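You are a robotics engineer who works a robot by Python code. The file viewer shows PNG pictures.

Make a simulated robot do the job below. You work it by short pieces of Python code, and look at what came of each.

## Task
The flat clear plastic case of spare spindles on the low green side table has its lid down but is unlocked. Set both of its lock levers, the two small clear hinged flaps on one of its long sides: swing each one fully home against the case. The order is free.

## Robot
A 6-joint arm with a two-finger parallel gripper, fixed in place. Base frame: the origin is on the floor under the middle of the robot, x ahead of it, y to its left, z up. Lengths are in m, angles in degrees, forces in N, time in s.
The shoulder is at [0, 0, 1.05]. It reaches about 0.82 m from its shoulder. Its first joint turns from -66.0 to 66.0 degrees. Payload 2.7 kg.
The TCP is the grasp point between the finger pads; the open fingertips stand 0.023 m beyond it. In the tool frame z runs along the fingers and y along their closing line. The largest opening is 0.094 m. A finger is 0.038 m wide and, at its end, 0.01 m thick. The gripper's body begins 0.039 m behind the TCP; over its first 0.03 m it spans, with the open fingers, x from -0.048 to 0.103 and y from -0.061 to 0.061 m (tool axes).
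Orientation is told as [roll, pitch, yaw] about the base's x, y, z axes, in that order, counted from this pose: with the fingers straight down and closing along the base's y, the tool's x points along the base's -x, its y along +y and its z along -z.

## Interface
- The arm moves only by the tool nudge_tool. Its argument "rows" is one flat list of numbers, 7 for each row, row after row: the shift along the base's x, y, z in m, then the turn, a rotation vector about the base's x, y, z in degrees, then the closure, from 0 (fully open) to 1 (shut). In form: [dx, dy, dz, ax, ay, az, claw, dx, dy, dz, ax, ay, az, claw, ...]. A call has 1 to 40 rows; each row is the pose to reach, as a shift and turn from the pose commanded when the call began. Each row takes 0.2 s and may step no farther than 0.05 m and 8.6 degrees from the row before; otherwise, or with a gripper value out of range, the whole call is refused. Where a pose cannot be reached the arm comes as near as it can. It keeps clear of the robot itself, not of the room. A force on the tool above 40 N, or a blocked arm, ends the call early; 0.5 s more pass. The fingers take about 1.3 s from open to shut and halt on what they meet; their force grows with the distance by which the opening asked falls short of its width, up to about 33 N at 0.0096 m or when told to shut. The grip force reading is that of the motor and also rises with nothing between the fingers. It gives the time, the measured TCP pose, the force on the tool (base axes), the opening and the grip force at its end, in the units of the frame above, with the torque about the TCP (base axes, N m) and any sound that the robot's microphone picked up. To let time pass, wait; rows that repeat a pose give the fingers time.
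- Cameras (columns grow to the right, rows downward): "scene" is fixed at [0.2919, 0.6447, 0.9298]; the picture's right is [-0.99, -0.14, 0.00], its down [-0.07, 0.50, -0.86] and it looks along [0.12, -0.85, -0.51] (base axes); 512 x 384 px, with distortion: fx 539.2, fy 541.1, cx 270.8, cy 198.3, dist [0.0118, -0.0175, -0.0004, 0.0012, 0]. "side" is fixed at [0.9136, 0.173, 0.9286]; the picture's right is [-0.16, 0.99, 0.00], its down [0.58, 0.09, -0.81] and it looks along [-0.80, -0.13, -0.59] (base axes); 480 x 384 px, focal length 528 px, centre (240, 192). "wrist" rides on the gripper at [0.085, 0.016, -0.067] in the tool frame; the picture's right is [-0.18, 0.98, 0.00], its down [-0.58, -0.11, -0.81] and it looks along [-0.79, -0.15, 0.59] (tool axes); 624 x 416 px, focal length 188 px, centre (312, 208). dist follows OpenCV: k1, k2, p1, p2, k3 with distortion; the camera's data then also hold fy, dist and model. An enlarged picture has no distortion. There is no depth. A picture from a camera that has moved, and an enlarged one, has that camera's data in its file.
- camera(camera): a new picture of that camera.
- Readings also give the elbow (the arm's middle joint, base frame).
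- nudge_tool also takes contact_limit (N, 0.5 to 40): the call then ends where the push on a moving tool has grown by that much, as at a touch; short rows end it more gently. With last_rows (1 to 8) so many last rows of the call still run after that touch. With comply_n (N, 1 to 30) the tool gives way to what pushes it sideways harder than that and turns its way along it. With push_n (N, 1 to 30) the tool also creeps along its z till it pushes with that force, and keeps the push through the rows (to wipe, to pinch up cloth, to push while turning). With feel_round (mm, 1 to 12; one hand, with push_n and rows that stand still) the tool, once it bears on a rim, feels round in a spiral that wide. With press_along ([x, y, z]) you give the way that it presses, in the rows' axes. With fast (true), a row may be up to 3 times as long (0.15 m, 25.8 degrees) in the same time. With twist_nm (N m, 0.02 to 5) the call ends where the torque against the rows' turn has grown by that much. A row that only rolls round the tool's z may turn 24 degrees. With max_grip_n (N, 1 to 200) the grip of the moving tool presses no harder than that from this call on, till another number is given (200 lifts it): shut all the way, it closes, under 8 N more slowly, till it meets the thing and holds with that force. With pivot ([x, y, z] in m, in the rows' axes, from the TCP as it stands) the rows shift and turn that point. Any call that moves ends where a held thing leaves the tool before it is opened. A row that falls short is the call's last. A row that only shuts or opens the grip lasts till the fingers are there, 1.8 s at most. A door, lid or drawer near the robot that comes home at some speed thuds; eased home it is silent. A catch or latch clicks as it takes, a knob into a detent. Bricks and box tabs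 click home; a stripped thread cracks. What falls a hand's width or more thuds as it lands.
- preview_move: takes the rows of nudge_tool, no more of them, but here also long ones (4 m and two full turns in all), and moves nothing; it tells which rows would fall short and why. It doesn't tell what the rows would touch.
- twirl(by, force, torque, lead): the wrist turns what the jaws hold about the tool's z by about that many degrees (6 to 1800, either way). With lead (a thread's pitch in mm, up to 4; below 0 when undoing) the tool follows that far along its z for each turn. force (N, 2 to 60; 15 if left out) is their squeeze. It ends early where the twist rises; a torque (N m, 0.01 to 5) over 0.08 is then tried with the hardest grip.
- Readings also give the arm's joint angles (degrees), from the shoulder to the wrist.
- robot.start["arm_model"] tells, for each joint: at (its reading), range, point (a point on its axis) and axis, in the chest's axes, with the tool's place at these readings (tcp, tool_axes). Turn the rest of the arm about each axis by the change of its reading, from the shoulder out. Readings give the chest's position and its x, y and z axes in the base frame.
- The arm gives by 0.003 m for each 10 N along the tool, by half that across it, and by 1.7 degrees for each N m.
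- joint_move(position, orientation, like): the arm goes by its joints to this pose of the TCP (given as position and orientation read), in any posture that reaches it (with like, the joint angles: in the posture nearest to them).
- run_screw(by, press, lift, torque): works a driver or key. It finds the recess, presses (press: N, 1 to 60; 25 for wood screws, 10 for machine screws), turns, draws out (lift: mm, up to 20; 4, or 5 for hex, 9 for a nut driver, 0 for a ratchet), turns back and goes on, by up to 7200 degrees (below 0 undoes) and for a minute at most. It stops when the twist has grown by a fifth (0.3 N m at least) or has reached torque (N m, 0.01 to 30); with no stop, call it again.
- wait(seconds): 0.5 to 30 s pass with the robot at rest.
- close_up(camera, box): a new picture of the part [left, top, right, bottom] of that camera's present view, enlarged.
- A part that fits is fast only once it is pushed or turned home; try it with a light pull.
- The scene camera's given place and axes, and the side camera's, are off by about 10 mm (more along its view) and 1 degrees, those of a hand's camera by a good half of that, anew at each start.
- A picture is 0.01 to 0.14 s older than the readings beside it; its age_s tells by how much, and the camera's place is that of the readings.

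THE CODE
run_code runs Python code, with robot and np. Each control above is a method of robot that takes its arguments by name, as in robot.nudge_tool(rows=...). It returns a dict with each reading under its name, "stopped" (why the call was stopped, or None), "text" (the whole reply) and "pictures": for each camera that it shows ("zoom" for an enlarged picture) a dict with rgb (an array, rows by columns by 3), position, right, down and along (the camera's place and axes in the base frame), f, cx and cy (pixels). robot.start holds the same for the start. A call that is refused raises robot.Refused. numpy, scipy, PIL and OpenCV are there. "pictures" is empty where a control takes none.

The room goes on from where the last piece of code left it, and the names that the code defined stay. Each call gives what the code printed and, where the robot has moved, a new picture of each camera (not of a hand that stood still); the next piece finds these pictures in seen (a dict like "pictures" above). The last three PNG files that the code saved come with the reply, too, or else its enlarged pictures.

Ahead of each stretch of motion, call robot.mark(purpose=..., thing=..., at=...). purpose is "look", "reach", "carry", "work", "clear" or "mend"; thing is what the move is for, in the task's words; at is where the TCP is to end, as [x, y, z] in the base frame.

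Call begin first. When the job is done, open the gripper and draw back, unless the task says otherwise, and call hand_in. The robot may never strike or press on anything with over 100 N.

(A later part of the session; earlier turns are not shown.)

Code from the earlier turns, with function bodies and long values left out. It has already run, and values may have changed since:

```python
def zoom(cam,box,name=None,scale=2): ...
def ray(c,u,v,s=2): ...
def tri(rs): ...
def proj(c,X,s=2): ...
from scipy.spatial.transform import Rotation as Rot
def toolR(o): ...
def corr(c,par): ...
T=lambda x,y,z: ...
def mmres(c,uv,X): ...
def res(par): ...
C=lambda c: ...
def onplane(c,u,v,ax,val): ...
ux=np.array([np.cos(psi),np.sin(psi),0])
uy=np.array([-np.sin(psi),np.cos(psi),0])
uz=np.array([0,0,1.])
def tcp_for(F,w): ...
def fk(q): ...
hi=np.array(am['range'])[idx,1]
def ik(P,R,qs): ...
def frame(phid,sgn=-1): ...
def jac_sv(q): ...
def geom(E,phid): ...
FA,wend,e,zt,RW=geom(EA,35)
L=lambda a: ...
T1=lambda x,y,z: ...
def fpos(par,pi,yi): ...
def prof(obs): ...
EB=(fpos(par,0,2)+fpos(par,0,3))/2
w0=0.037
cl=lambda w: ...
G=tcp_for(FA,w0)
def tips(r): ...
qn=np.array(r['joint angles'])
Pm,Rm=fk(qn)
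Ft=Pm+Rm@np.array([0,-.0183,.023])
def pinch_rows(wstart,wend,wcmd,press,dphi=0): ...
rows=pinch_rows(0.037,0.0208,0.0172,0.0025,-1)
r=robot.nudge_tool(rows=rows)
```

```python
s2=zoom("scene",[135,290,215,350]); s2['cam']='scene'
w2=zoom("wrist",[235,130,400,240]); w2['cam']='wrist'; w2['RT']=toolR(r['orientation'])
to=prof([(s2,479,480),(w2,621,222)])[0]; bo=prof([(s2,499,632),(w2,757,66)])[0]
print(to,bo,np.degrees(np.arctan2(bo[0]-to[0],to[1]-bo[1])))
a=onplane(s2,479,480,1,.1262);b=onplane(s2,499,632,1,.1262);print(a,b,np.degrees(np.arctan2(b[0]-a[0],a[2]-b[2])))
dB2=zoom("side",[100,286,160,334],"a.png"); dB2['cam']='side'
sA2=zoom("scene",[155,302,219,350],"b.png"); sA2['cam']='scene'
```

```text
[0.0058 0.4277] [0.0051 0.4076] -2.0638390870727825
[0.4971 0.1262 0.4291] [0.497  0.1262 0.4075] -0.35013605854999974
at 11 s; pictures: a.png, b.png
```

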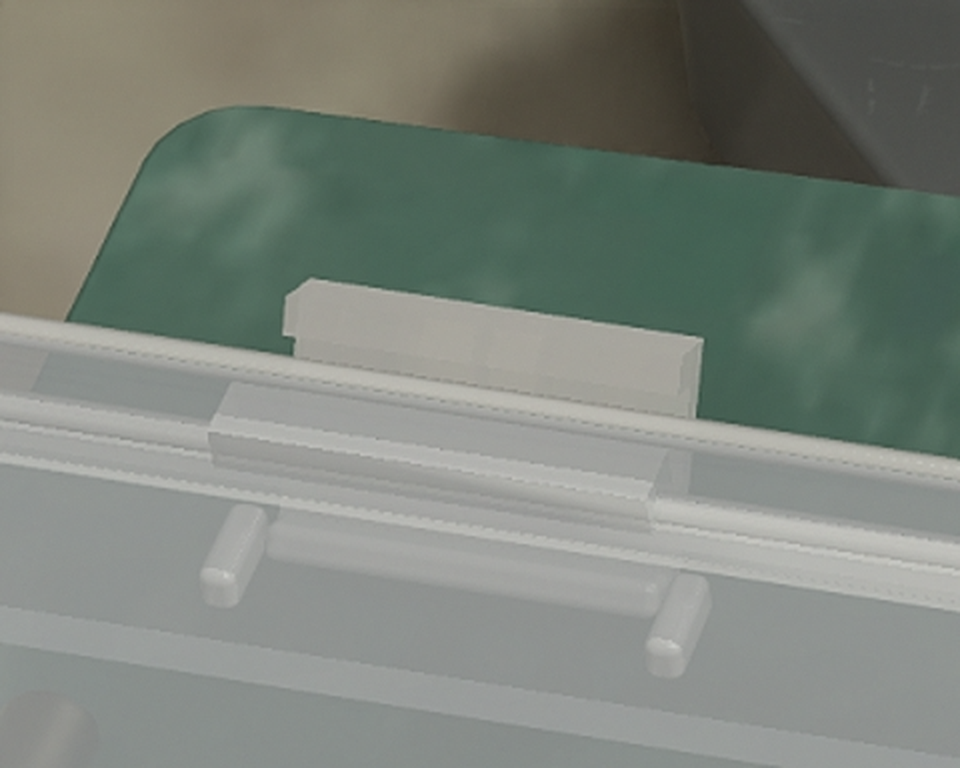

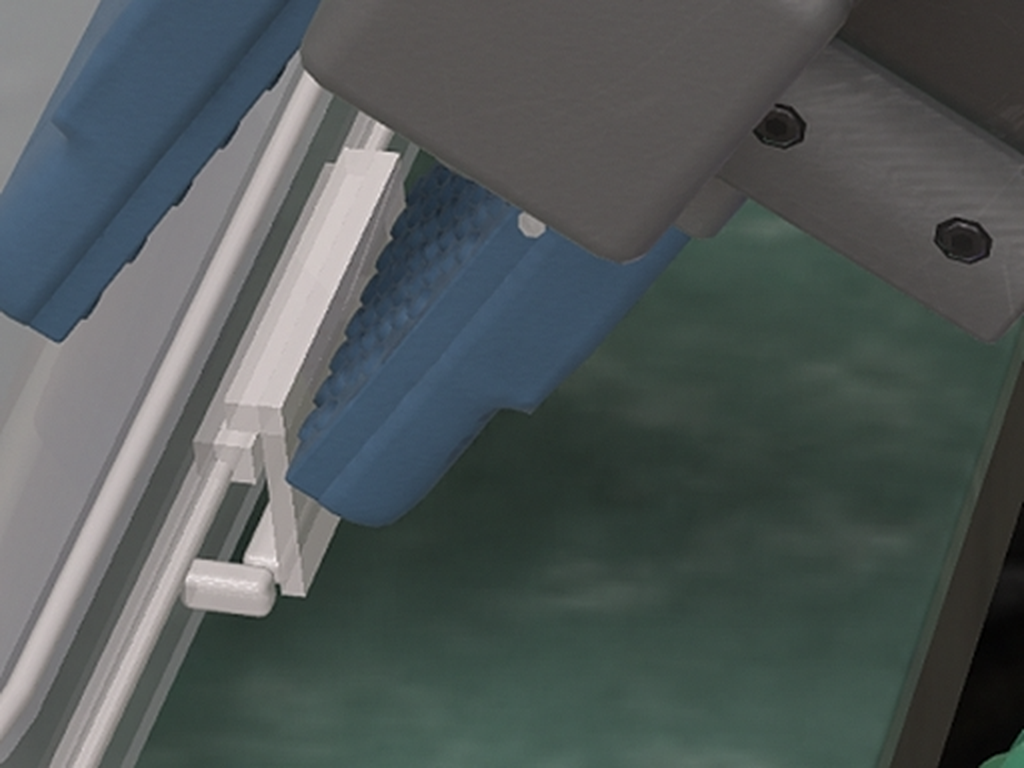

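```python
cmd=np.array([G[0],G[1],0.4427])+np.array(rows[-7:-4])
EB2=(onplane(dB2,704,339,2,.4238)+onplane(dB2,311,278,2,.4238))/2; print(EB2,EB)
e,zt,RW=frame(34)
FB=EB2+0.0265*ux; FB[2]=0.4347; GB=tcp_for(FB,w0)
up=-0.016*zt+0.002*uz
rows=[]
for s in (.12,.4,.75,1): rows+=L(up*s)+[0,0,0,cl(w0)]
robot.mark(purpose="clear",thing="first lock lever of the clear case",at=L(cmd+up))
r=robot.nudge_tool(rows=rows); print(r['text']); cmd=cmd+up
assert r['stopped'] is None
rows=[]; N=12
for i in range(1,N+1):
    t=min(1,i/9.5); sy=3*t*t-2*t**3
    t=max(0,(i-6)/(N-6)); sz=3*t*t-2*t**3
    rows+=L((GB+up-cmd)*sy-up*sz)+[0,0,0,cl(w0)]
robot.mark(purpose="reach",thing="second lock lever of the clear case",at=L(GB))
r=robot.nudge_tool(rows=rows); print(r['text']); print(GB,tips(r)); cmd=GB.copy()
zoom("scene",[155,302,219,350],"a.png"); w3=zoom("wrist",[235,130,400,240],"b.png"); zoom("scene",[160,235,240,295],"c.png");
```

```text
[ 0.4844 -0.029   0.4238] [ 0.4828 -0.0302  0.4238]
t: 11.8
position: [0.4809, 0.1095, 0.461]
orientation: [-34.2, 0.1, 89.3]
force: [0.4, 0.1, -0.3]
moment: [-0.03, -0.01, 0.01]
width: 0.0368
gripper_force: 0.1
joint angles: [-20.4, 112.3, 0.0, 45.3, 50.2, -15.3, -121.6]
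elbow: [0.2689, 0.1005, 0.9009]
joints allow a turn about the tool's z of: [290.0, -50.0]
chest position: [0.0002, 0.0, 1.0491]
chest axes: [[1.0, 0.0, 0.0], [0.0, 1.0, 0.0], [0.0, 0.0, 1.0]]
t: 14.5
position: [0.4832, -0.0288, 0.4446]
orientation: [-34.2, 0.0, 89.3]
force: [-0.3, -0.8, 0.5]
moment: [0.04, 0.01, 0.02]
width: 0.0368
gripper_force: 0.1
joint angles: [-3.1, 115.3, 0.0, 49.3, 7.0, -18.8, -93.5]
elbow: [0.2777, 0.0153, 0.8846]
joints allow a turn about the tool's z of: [260.0, -80.0]
chest position: [0.0002, 0.0, 1.0491]
chest axes: [[1.0, 0.0, 0.0], [0.0, 1.0, 0.0], [0.0, 0.0, 1.0]]
[ 0.4827 -0.0289  0.4434] (array([ 0.5113, -0.0291,  0.4359]), array([ 0.4809, -0.0288,  0.4152]))
at 15 s; pictures: scene, wrist, side, a.png, b.png, c.png
```

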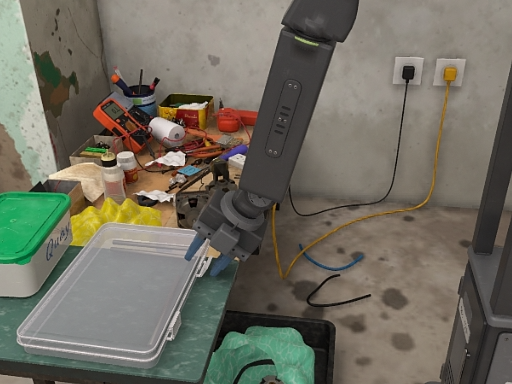

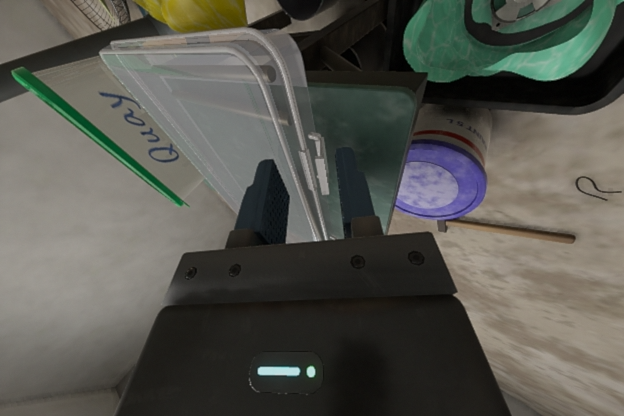

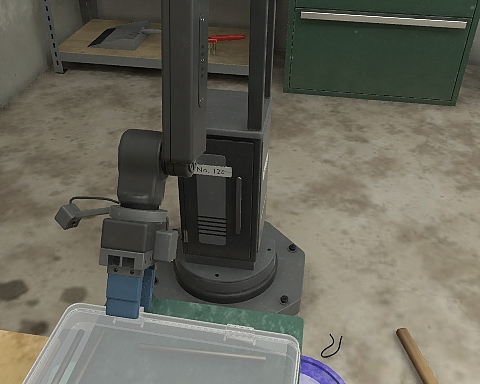

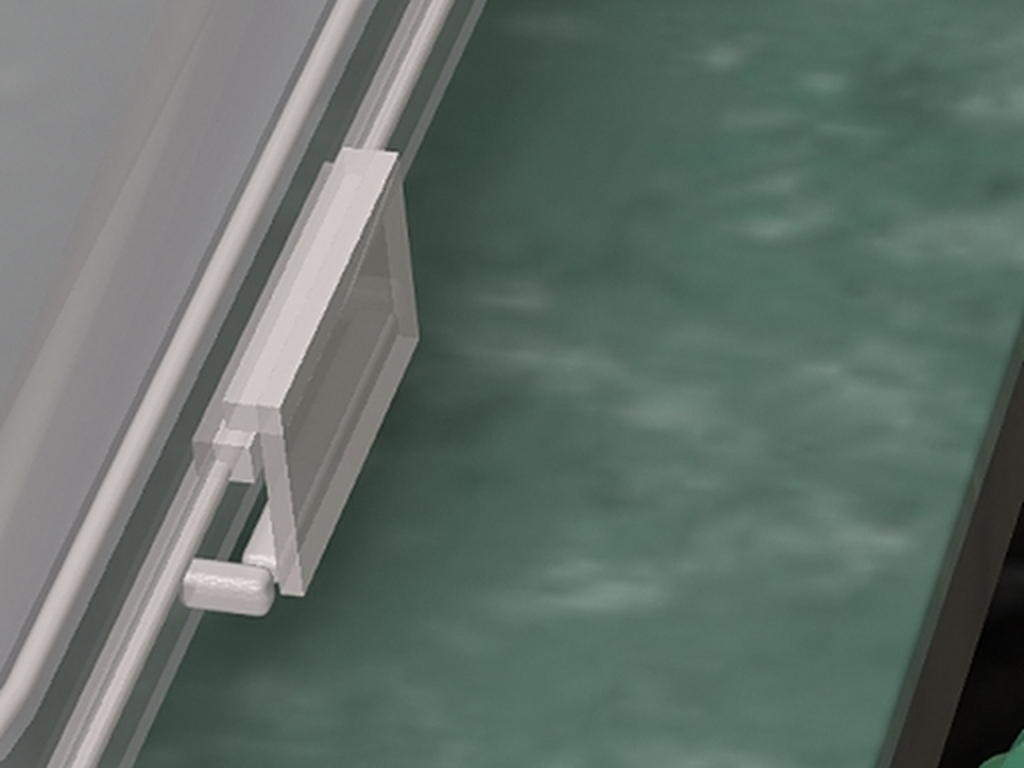

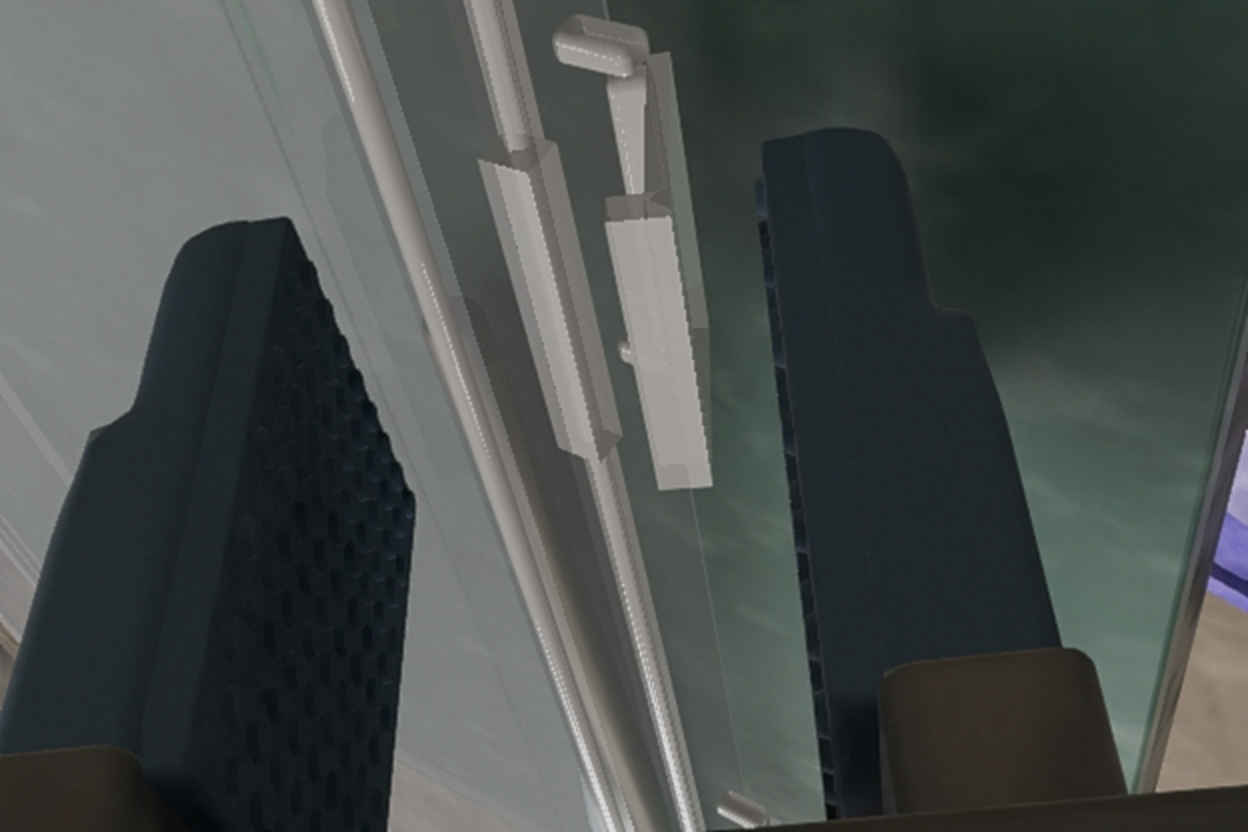

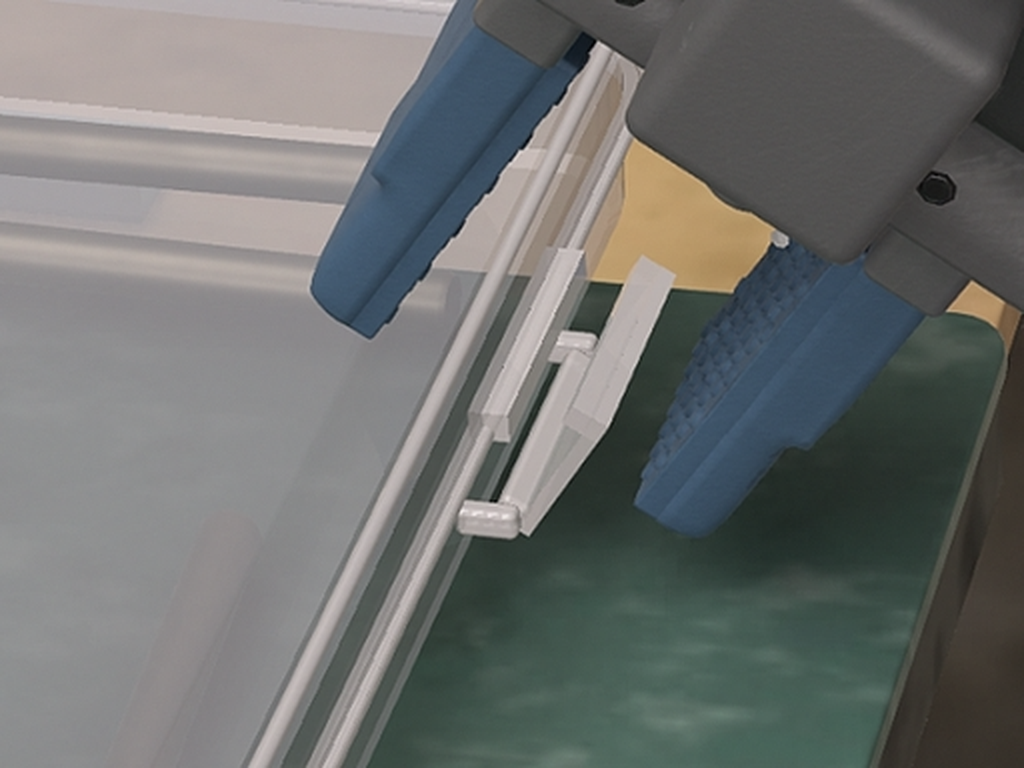

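```python
rows=pinch_rows(0.037,0.0212,0.0168,0.0034,0)
robot.mark(purpose="work",thing="second lock lever of the clear case",at=L(cmd+rows[-7:-4]))
r=robot.nudge_tool(rows=rows); print(r['text']); print(tips(r)); cmd=cmd+np.array(rows[-7:-4])
sB2=zoom("scene",[175,243,239,291],"a.png"); sB2['cam']='scene'
w4=zoom("wrist",[235,130,400,240],"b.png"); w4['cam']='wrist'; w4['RT']=toolR(r['orientation'])
```

```text
t: 17.7
position: [0.4899, -0.0288, 0.447]
orientation: [-34.4, 0.1, 88.8]
force: [-2.4, 0.2, 7.2]
mean force: [-3.18, -0.16, 6.22]
moment: [0.04, -0.08, -0.01]
width: 0.0204
gripper_force: 12.2
joint angles: [-3.2, 115.0, 0.0, 48.3, 8.4, -17.8, -94.4]
elbow: [0.2785, 0.016, 0.8912]
joints allow a turn about the tool's z of: [260.0, -80.0]
chest position: [0.0001, 0.0, 1.0491]
chest axes: [[1.0, 0.0, 0.0001], [0.0, 1.0, 0.0], [-0.0001, 0.0, 1.0]]
heard: click
(array([ 0.5113, -0.0293,  0.4338]), array([ 0.4945, -0.0289,  0.4223]))
at 18 s; pictures: scene, wrist, side, a.png, b.png
```

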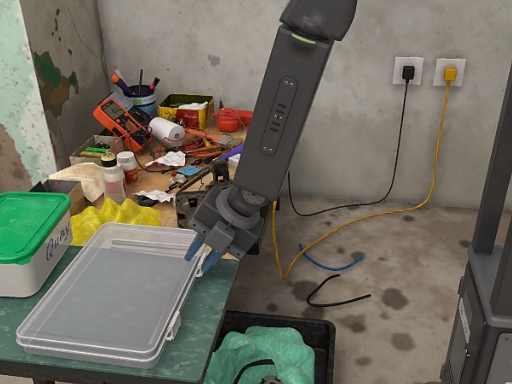

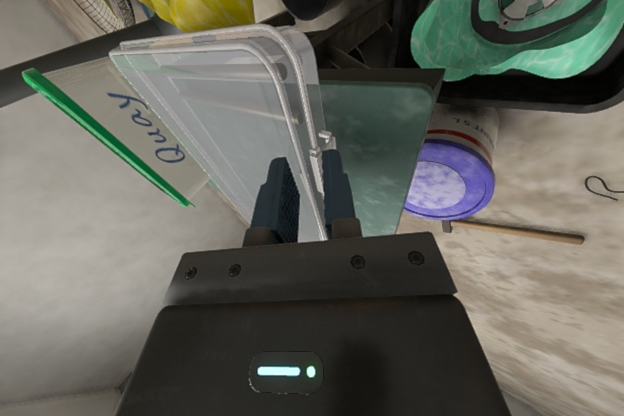

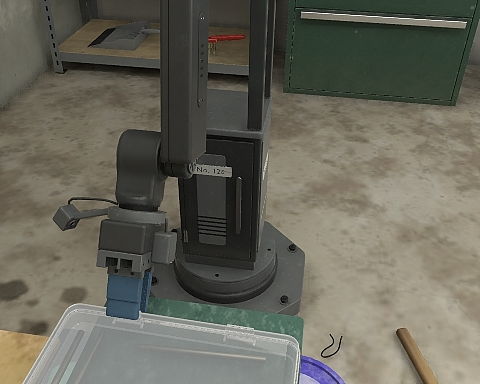

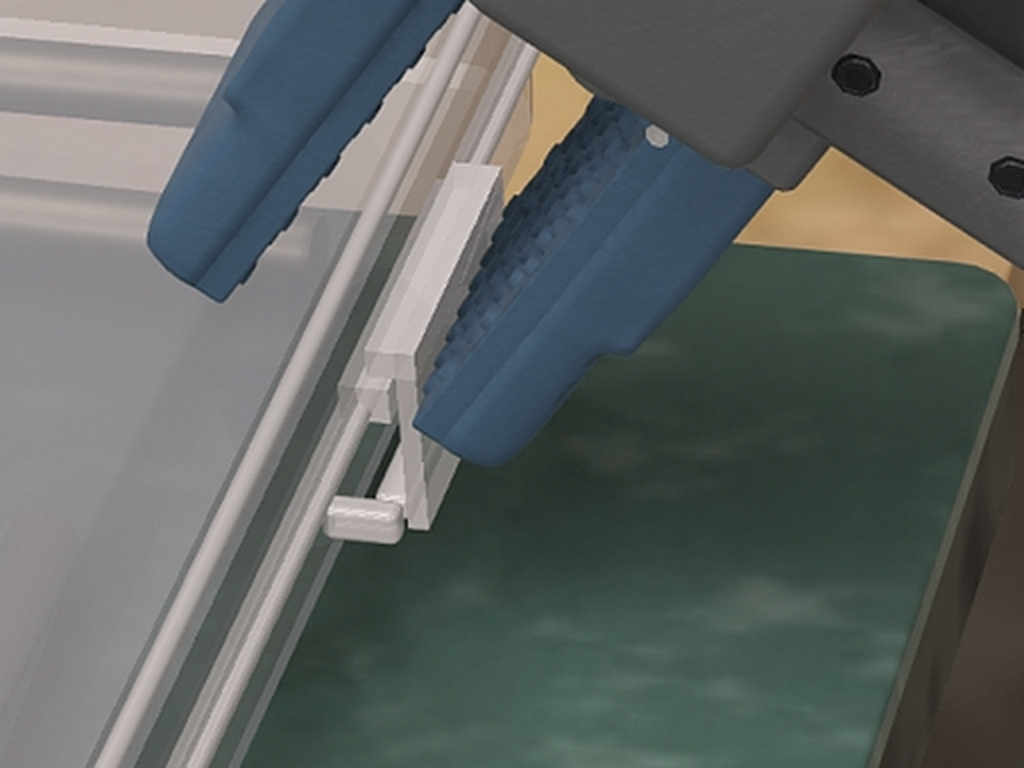

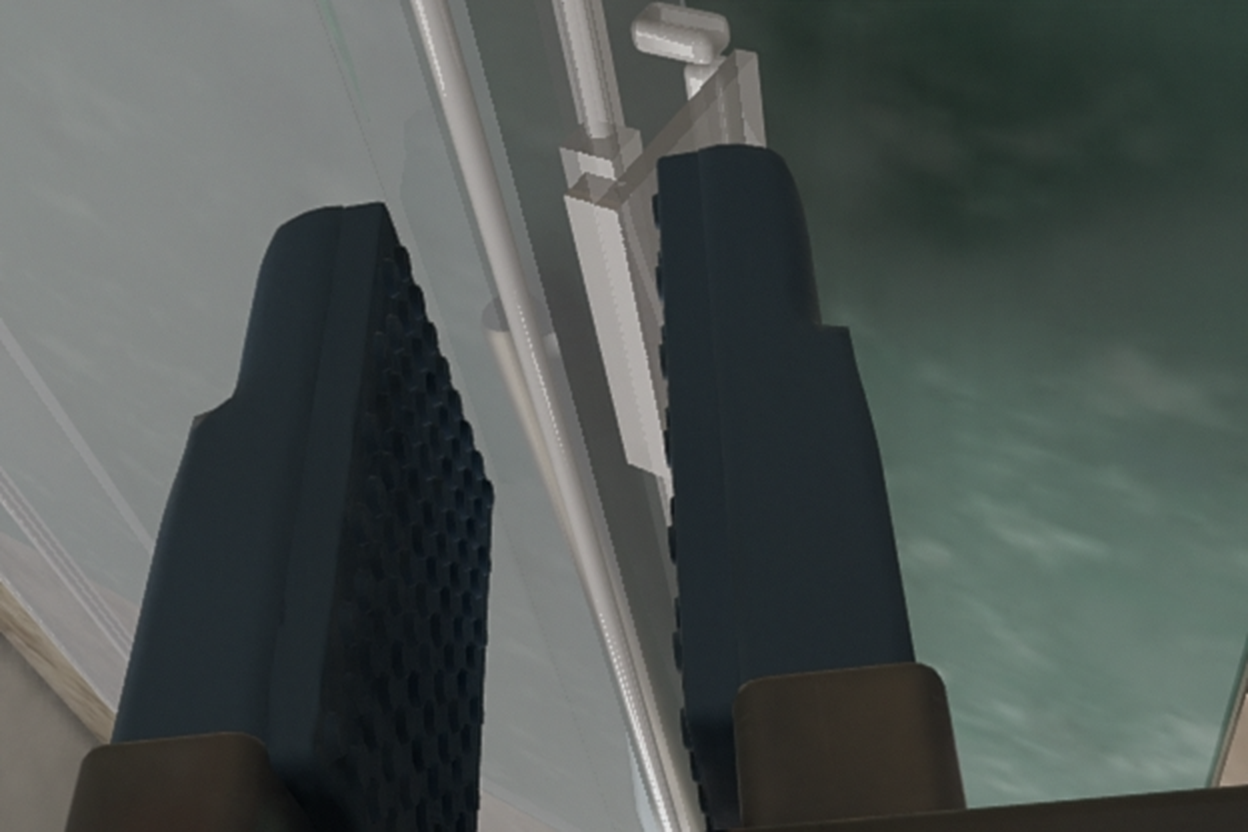

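```python
back=-0.10*zt+0.04*uz; rows=[]; N=9
for i in range(1,N+1):
    t=i/N; s=3*t*t-2*t**3
    rows+=L(back*s)+[0,0,0,float(cl(w0)*np.clip((6-i)/4,0,1))]
robot.mark(purpose="clear",thing="second lock lever of the clear case",at=L(cmd+back))
r=robot.nudge_tool(rows=rows); print(r['text'])
sA3=zoom("scene",[155,302,219,350],"a.png"); sB3=zoom("scene",[175,243,239,291],"b.png"); zoom("side",[90,280,290,384],"c.png");
```

```text
t: 19.8
position: [0.4325, -0.0284, 0.5675]
orientation: [-34.1, 0.1, 89.2]
force: [-1.2, -0.3, 0.1]
moment: [-0.03, -0.02, 0.01]
width: 0.0939
gripper_force: 0.0
joint angles: [-3.6, 88.5, 0.0, 93.5, 4.3, -36.0, -89.9]
elbow: [0.3196, 0.0189, 1.0309]
joints allow a turn about the tool's z of: [260.0, -80.0]
chest position: [0.0002, 0.0, 1.0491]
chest axes: [[1.0, 0.0, 0.0], [0.0, 1.0, 0.0], [0.0, 0.0, 1.0]]
at 20 s; pictures: scene, wrist, side, a.png, b.png, c.png
```

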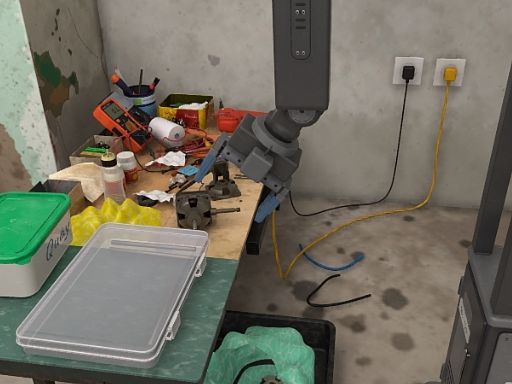

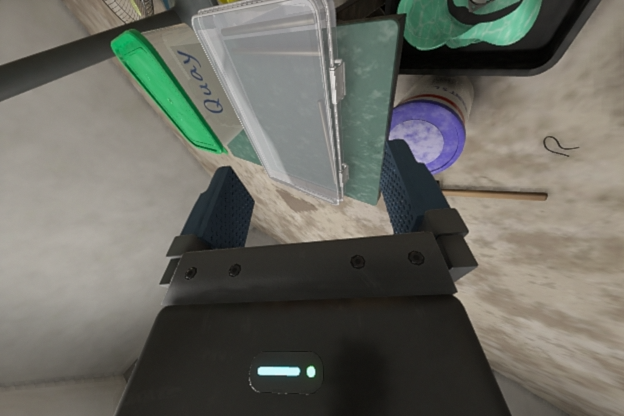

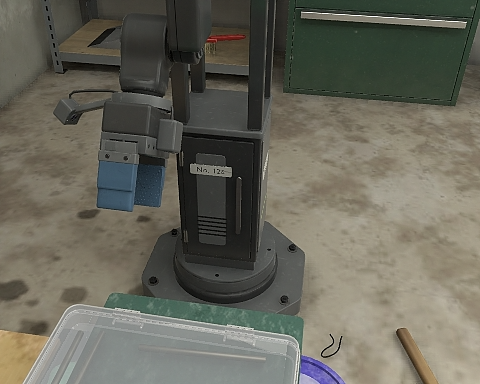

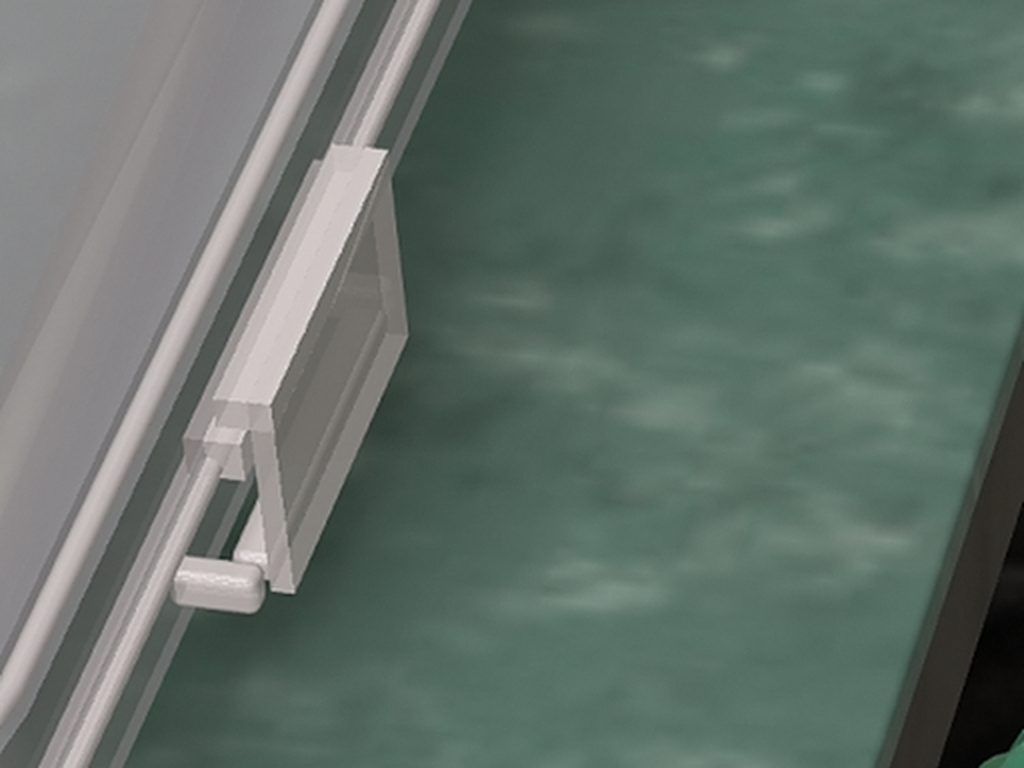

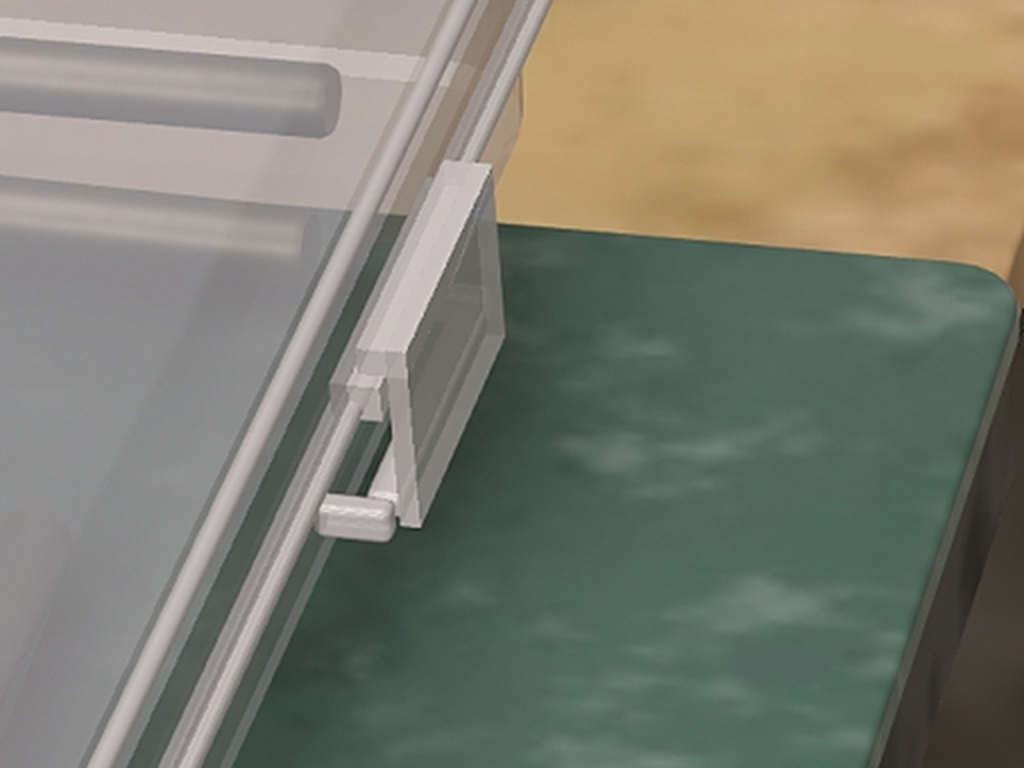

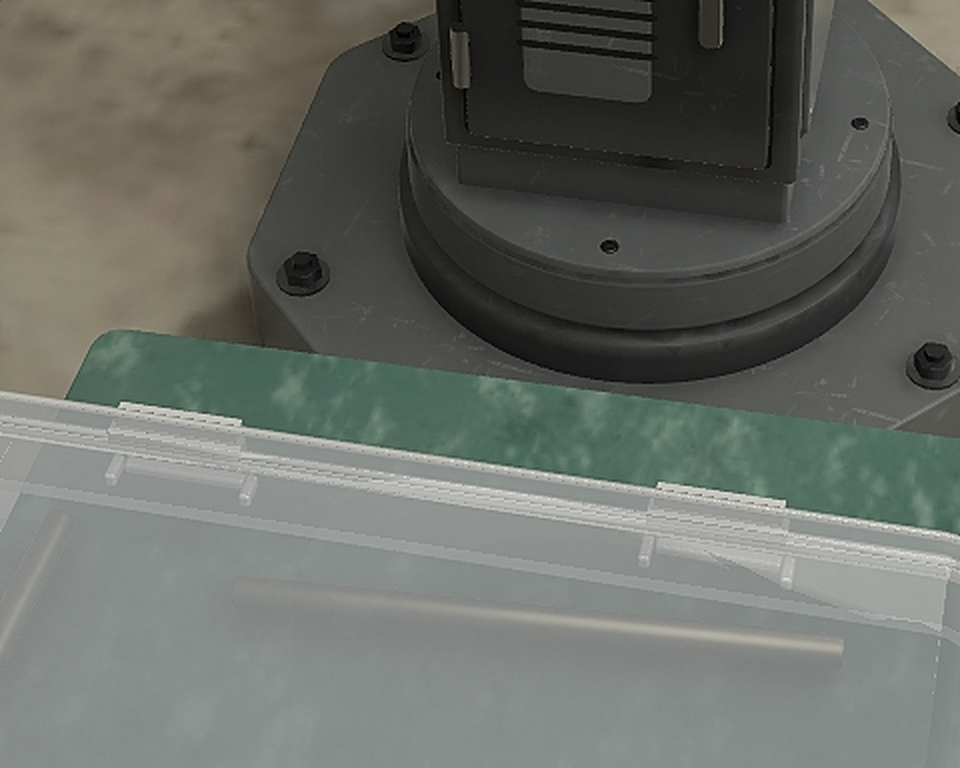

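Request:
hand_in()

```text
Handed in.
```

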